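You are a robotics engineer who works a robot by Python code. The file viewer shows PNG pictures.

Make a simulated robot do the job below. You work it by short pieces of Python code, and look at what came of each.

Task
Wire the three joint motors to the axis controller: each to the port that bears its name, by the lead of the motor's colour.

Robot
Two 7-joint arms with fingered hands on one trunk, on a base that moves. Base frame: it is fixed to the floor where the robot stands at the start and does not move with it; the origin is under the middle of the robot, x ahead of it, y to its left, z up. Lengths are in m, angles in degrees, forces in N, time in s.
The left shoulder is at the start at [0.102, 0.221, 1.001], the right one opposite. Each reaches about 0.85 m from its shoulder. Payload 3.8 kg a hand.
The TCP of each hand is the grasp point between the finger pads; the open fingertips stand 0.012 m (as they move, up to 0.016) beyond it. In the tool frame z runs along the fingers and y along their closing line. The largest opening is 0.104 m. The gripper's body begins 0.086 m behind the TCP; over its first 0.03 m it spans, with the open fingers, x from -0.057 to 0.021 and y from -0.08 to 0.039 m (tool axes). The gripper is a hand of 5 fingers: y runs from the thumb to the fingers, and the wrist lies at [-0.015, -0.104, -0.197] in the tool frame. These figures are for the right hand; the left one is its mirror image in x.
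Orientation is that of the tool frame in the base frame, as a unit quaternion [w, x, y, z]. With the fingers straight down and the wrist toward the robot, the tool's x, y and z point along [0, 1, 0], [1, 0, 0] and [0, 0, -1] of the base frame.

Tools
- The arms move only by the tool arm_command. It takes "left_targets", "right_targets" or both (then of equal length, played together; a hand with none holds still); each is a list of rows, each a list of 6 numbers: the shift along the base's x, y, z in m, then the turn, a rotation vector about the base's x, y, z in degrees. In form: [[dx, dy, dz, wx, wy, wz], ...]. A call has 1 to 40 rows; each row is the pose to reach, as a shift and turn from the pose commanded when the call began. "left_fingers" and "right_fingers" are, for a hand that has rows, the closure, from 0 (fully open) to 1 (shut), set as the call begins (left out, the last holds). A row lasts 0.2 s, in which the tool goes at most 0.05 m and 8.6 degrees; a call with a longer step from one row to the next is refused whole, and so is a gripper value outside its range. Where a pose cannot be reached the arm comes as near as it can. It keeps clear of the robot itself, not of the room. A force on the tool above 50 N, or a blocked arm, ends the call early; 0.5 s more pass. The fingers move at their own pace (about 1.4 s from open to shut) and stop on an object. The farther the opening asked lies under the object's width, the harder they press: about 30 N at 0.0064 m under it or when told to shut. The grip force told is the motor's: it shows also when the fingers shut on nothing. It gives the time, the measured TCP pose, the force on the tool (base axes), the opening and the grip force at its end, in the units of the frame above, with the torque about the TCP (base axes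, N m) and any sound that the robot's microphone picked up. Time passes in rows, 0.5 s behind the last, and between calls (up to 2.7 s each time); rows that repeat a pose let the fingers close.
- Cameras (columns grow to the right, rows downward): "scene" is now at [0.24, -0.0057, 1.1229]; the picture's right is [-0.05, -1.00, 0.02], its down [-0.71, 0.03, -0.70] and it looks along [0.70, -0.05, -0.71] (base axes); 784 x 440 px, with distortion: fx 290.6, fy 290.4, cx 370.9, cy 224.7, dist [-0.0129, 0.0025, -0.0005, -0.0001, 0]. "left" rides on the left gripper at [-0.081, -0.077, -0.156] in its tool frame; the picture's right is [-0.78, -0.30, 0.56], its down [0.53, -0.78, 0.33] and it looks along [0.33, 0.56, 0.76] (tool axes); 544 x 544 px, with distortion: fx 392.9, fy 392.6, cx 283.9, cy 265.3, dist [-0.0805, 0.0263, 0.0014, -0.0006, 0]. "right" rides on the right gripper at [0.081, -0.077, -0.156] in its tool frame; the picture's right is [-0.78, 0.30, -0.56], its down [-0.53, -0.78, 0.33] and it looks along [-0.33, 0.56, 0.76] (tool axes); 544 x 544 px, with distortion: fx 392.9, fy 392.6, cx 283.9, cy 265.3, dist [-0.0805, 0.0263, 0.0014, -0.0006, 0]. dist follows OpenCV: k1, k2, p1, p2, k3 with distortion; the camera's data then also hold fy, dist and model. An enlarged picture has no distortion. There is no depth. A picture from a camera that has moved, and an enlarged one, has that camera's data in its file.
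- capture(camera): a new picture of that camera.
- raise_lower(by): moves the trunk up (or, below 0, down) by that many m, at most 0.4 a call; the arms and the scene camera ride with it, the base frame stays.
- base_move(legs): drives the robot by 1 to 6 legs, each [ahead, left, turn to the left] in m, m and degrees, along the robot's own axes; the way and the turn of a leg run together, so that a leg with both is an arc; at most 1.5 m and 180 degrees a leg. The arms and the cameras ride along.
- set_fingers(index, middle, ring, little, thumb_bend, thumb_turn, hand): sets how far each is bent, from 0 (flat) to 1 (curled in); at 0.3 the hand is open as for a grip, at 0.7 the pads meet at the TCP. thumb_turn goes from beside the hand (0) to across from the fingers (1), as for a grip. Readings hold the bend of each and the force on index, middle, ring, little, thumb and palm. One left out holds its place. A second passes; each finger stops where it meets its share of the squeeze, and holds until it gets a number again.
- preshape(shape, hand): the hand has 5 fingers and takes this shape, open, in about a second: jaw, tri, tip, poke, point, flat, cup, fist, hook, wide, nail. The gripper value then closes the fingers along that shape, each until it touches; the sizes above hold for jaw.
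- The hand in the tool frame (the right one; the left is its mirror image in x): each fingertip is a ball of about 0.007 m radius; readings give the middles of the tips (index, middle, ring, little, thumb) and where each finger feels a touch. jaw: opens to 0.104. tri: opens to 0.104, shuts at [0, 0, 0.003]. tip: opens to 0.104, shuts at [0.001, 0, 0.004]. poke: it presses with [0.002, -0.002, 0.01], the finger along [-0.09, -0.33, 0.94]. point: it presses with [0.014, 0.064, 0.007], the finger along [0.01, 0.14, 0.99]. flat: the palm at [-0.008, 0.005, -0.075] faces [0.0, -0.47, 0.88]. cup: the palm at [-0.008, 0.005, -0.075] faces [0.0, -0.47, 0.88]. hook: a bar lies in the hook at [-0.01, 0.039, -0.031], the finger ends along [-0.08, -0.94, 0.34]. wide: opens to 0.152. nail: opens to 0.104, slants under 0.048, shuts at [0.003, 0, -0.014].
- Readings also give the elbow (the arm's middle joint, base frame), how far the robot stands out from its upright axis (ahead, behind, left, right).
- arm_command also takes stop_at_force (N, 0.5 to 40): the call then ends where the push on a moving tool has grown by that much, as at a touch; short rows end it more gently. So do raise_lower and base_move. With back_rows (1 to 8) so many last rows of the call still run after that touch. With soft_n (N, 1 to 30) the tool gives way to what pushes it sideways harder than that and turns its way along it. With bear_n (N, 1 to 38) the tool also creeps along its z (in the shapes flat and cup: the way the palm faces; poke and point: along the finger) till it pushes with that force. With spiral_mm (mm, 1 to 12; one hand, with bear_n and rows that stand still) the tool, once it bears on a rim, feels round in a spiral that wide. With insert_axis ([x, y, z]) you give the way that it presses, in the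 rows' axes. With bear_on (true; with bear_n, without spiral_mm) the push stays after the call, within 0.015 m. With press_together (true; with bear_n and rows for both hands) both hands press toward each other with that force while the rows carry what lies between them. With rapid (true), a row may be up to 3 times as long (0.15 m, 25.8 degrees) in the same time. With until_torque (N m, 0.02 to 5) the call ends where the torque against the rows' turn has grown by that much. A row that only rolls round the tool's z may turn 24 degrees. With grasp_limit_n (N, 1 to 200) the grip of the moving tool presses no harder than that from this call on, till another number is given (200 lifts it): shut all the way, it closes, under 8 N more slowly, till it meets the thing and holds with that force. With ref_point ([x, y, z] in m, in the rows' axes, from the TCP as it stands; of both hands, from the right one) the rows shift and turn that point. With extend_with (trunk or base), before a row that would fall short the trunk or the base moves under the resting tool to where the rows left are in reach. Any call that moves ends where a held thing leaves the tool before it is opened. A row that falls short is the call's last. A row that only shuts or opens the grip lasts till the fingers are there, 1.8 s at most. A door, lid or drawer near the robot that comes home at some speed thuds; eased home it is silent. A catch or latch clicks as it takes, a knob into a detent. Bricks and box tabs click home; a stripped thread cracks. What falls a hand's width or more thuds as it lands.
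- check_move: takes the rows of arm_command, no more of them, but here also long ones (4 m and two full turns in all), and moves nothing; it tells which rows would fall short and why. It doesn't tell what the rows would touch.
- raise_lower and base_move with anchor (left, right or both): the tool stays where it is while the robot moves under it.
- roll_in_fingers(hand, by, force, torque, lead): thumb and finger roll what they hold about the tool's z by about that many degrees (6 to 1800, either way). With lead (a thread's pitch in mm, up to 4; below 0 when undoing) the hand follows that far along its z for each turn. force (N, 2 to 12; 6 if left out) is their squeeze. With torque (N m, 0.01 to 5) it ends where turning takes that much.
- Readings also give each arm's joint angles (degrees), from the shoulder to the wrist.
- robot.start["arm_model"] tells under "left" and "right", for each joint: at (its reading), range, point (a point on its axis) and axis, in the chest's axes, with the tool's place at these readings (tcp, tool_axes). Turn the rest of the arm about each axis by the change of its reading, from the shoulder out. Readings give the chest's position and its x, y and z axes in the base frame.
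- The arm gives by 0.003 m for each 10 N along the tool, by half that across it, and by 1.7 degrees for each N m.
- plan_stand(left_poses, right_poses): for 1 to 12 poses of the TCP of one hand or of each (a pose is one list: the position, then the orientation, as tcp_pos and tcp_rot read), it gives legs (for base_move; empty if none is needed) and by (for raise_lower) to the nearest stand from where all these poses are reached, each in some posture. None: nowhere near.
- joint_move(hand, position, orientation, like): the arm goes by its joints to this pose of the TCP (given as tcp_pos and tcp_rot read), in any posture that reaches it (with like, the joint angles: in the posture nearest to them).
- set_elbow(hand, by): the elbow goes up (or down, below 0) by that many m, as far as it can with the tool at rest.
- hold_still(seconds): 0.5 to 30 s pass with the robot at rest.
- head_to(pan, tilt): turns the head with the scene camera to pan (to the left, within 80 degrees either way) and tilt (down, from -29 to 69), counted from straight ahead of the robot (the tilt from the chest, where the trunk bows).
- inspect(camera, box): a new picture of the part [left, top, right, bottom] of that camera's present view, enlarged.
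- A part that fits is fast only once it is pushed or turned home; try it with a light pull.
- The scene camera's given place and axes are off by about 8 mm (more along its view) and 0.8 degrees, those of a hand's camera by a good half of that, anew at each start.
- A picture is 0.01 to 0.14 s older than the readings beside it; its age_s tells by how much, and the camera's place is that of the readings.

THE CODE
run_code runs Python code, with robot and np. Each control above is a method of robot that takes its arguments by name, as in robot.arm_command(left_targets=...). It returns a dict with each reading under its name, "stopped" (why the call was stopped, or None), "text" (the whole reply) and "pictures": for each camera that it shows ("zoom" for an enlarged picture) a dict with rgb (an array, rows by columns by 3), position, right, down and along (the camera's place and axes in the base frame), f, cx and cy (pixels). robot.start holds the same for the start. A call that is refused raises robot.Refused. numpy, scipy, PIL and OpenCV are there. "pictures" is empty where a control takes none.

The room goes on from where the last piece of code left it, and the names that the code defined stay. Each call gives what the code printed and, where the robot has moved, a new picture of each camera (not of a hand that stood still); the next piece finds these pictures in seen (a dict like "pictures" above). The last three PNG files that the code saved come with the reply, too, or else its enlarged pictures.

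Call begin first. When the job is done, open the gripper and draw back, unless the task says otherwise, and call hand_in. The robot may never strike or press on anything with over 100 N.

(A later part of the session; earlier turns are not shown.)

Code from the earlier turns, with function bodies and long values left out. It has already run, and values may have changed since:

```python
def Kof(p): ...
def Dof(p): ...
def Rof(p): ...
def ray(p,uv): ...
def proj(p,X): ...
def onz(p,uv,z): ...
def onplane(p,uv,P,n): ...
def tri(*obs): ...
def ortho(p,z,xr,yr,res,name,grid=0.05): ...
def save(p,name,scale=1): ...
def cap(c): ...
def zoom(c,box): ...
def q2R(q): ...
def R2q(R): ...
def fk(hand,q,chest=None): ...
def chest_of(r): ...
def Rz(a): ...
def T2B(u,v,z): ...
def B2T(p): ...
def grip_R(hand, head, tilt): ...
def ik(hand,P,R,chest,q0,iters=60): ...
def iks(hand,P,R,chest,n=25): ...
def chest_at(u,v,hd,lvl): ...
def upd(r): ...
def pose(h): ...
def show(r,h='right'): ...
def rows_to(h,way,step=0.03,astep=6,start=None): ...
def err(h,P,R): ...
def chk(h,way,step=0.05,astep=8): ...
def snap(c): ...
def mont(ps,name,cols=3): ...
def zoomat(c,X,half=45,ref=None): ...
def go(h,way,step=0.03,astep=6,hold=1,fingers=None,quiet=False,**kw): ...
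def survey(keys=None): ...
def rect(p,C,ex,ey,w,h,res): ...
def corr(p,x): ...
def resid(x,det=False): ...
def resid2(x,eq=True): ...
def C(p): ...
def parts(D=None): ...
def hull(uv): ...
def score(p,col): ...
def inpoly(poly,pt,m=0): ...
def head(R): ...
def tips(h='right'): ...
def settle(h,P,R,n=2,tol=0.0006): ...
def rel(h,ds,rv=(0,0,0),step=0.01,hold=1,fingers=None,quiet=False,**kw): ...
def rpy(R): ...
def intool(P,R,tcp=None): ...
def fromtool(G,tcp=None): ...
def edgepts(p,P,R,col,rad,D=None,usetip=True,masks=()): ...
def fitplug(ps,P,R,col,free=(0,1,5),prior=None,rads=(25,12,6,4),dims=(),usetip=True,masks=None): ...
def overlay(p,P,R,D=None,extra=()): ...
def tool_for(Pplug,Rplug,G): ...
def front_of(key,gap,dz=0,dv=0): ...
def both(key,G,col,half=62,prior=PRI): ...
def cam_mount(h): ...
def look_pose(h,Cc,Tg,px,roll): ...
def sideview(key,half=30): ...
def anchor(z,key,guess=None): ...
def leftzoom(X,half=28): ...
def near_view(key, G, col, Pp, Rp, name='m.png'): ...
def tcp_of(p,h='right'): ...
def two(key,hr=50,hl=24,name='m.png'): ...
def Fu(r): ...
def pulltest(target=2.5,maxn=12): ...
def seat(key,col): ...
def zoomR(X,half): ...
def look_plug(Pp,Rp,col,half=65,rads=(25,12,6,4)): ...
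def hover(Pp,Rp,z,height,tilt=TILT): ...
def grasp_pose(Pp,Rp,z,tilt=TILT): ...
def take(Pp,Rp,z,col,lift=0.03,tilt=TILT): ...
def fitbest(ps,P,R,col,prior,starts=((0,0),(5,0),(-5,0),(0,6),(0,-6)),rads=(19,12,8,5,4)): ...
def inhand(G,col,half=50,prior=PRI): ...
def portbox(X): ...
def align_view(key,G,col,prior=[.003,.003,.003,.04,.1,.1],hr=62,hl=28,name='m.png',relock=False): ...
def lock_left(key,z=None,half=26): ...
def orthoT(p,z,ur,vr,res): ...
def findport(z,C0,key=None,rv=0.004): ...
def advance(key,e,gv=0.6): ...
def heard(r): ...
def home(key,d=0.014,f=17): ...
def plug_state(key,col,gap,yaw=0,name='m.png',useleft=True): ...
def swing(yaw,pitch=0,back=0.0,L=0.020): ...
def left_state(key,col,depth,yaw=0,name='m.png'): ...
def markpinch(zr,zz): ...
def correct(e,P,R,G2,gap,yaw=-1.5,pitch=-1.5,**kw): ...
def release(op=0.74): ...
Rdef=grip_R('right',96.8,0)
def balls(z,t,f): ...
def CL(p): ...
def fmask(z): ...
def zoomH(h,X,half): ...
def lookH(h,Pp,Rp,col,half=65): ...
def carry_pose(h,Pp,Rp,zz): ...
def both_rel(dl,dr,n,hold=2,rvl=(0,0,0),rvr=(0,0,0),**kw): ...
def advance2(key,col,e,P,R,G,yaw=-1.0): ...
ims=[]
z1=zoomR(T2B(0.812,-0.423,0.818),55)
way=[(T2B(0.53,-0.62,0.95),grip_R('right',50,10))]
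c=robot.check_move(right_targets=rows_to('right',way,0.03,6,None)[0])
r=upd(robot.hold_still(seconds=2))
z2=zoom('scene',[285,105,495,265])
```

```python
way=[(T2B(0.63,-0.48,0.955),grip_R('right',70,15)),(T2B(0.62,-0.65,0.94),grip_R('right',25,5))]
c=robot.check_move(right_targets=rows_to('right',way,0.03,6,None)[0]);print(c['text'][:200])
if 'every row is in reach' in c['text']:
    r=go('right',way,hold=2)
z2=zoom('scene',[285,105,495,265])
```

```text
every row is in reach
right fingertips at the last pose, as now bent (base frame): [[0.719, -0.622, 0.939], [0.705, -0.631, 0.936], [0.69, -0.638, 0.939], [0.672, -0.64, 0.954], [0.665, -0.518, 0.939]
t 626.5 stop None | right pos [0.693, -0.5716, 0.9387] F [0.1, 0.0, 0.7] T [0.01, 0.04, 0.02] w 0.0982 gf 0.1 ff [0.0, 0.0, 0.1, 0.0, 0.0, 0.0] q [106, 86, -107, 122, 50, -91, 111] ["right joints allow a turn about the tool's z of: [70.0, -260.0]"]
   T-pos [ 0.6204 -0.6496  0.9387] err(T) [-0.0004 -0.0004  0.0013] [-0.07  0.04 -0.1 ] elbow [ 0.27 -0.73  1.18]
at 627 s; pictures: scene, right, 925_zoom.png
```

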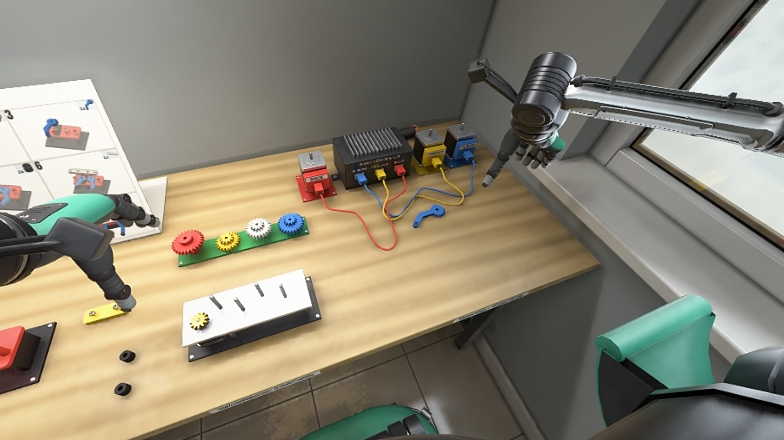

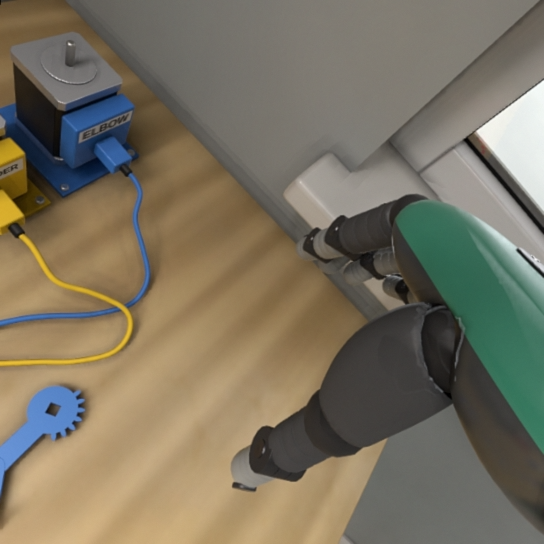

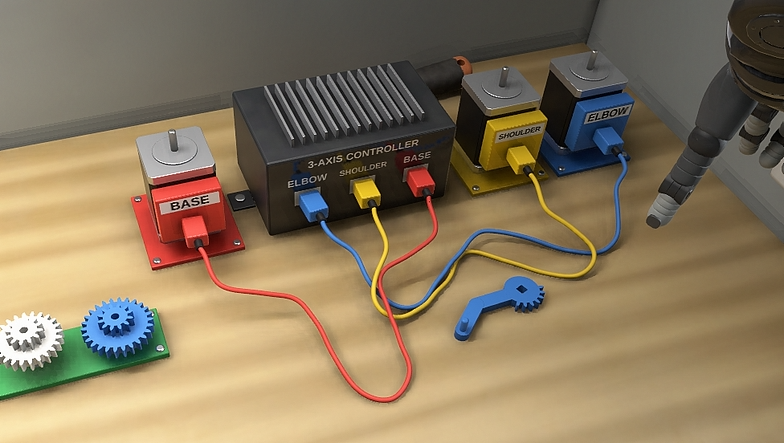

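Request:
hand_in()

```text
Handed in.
```

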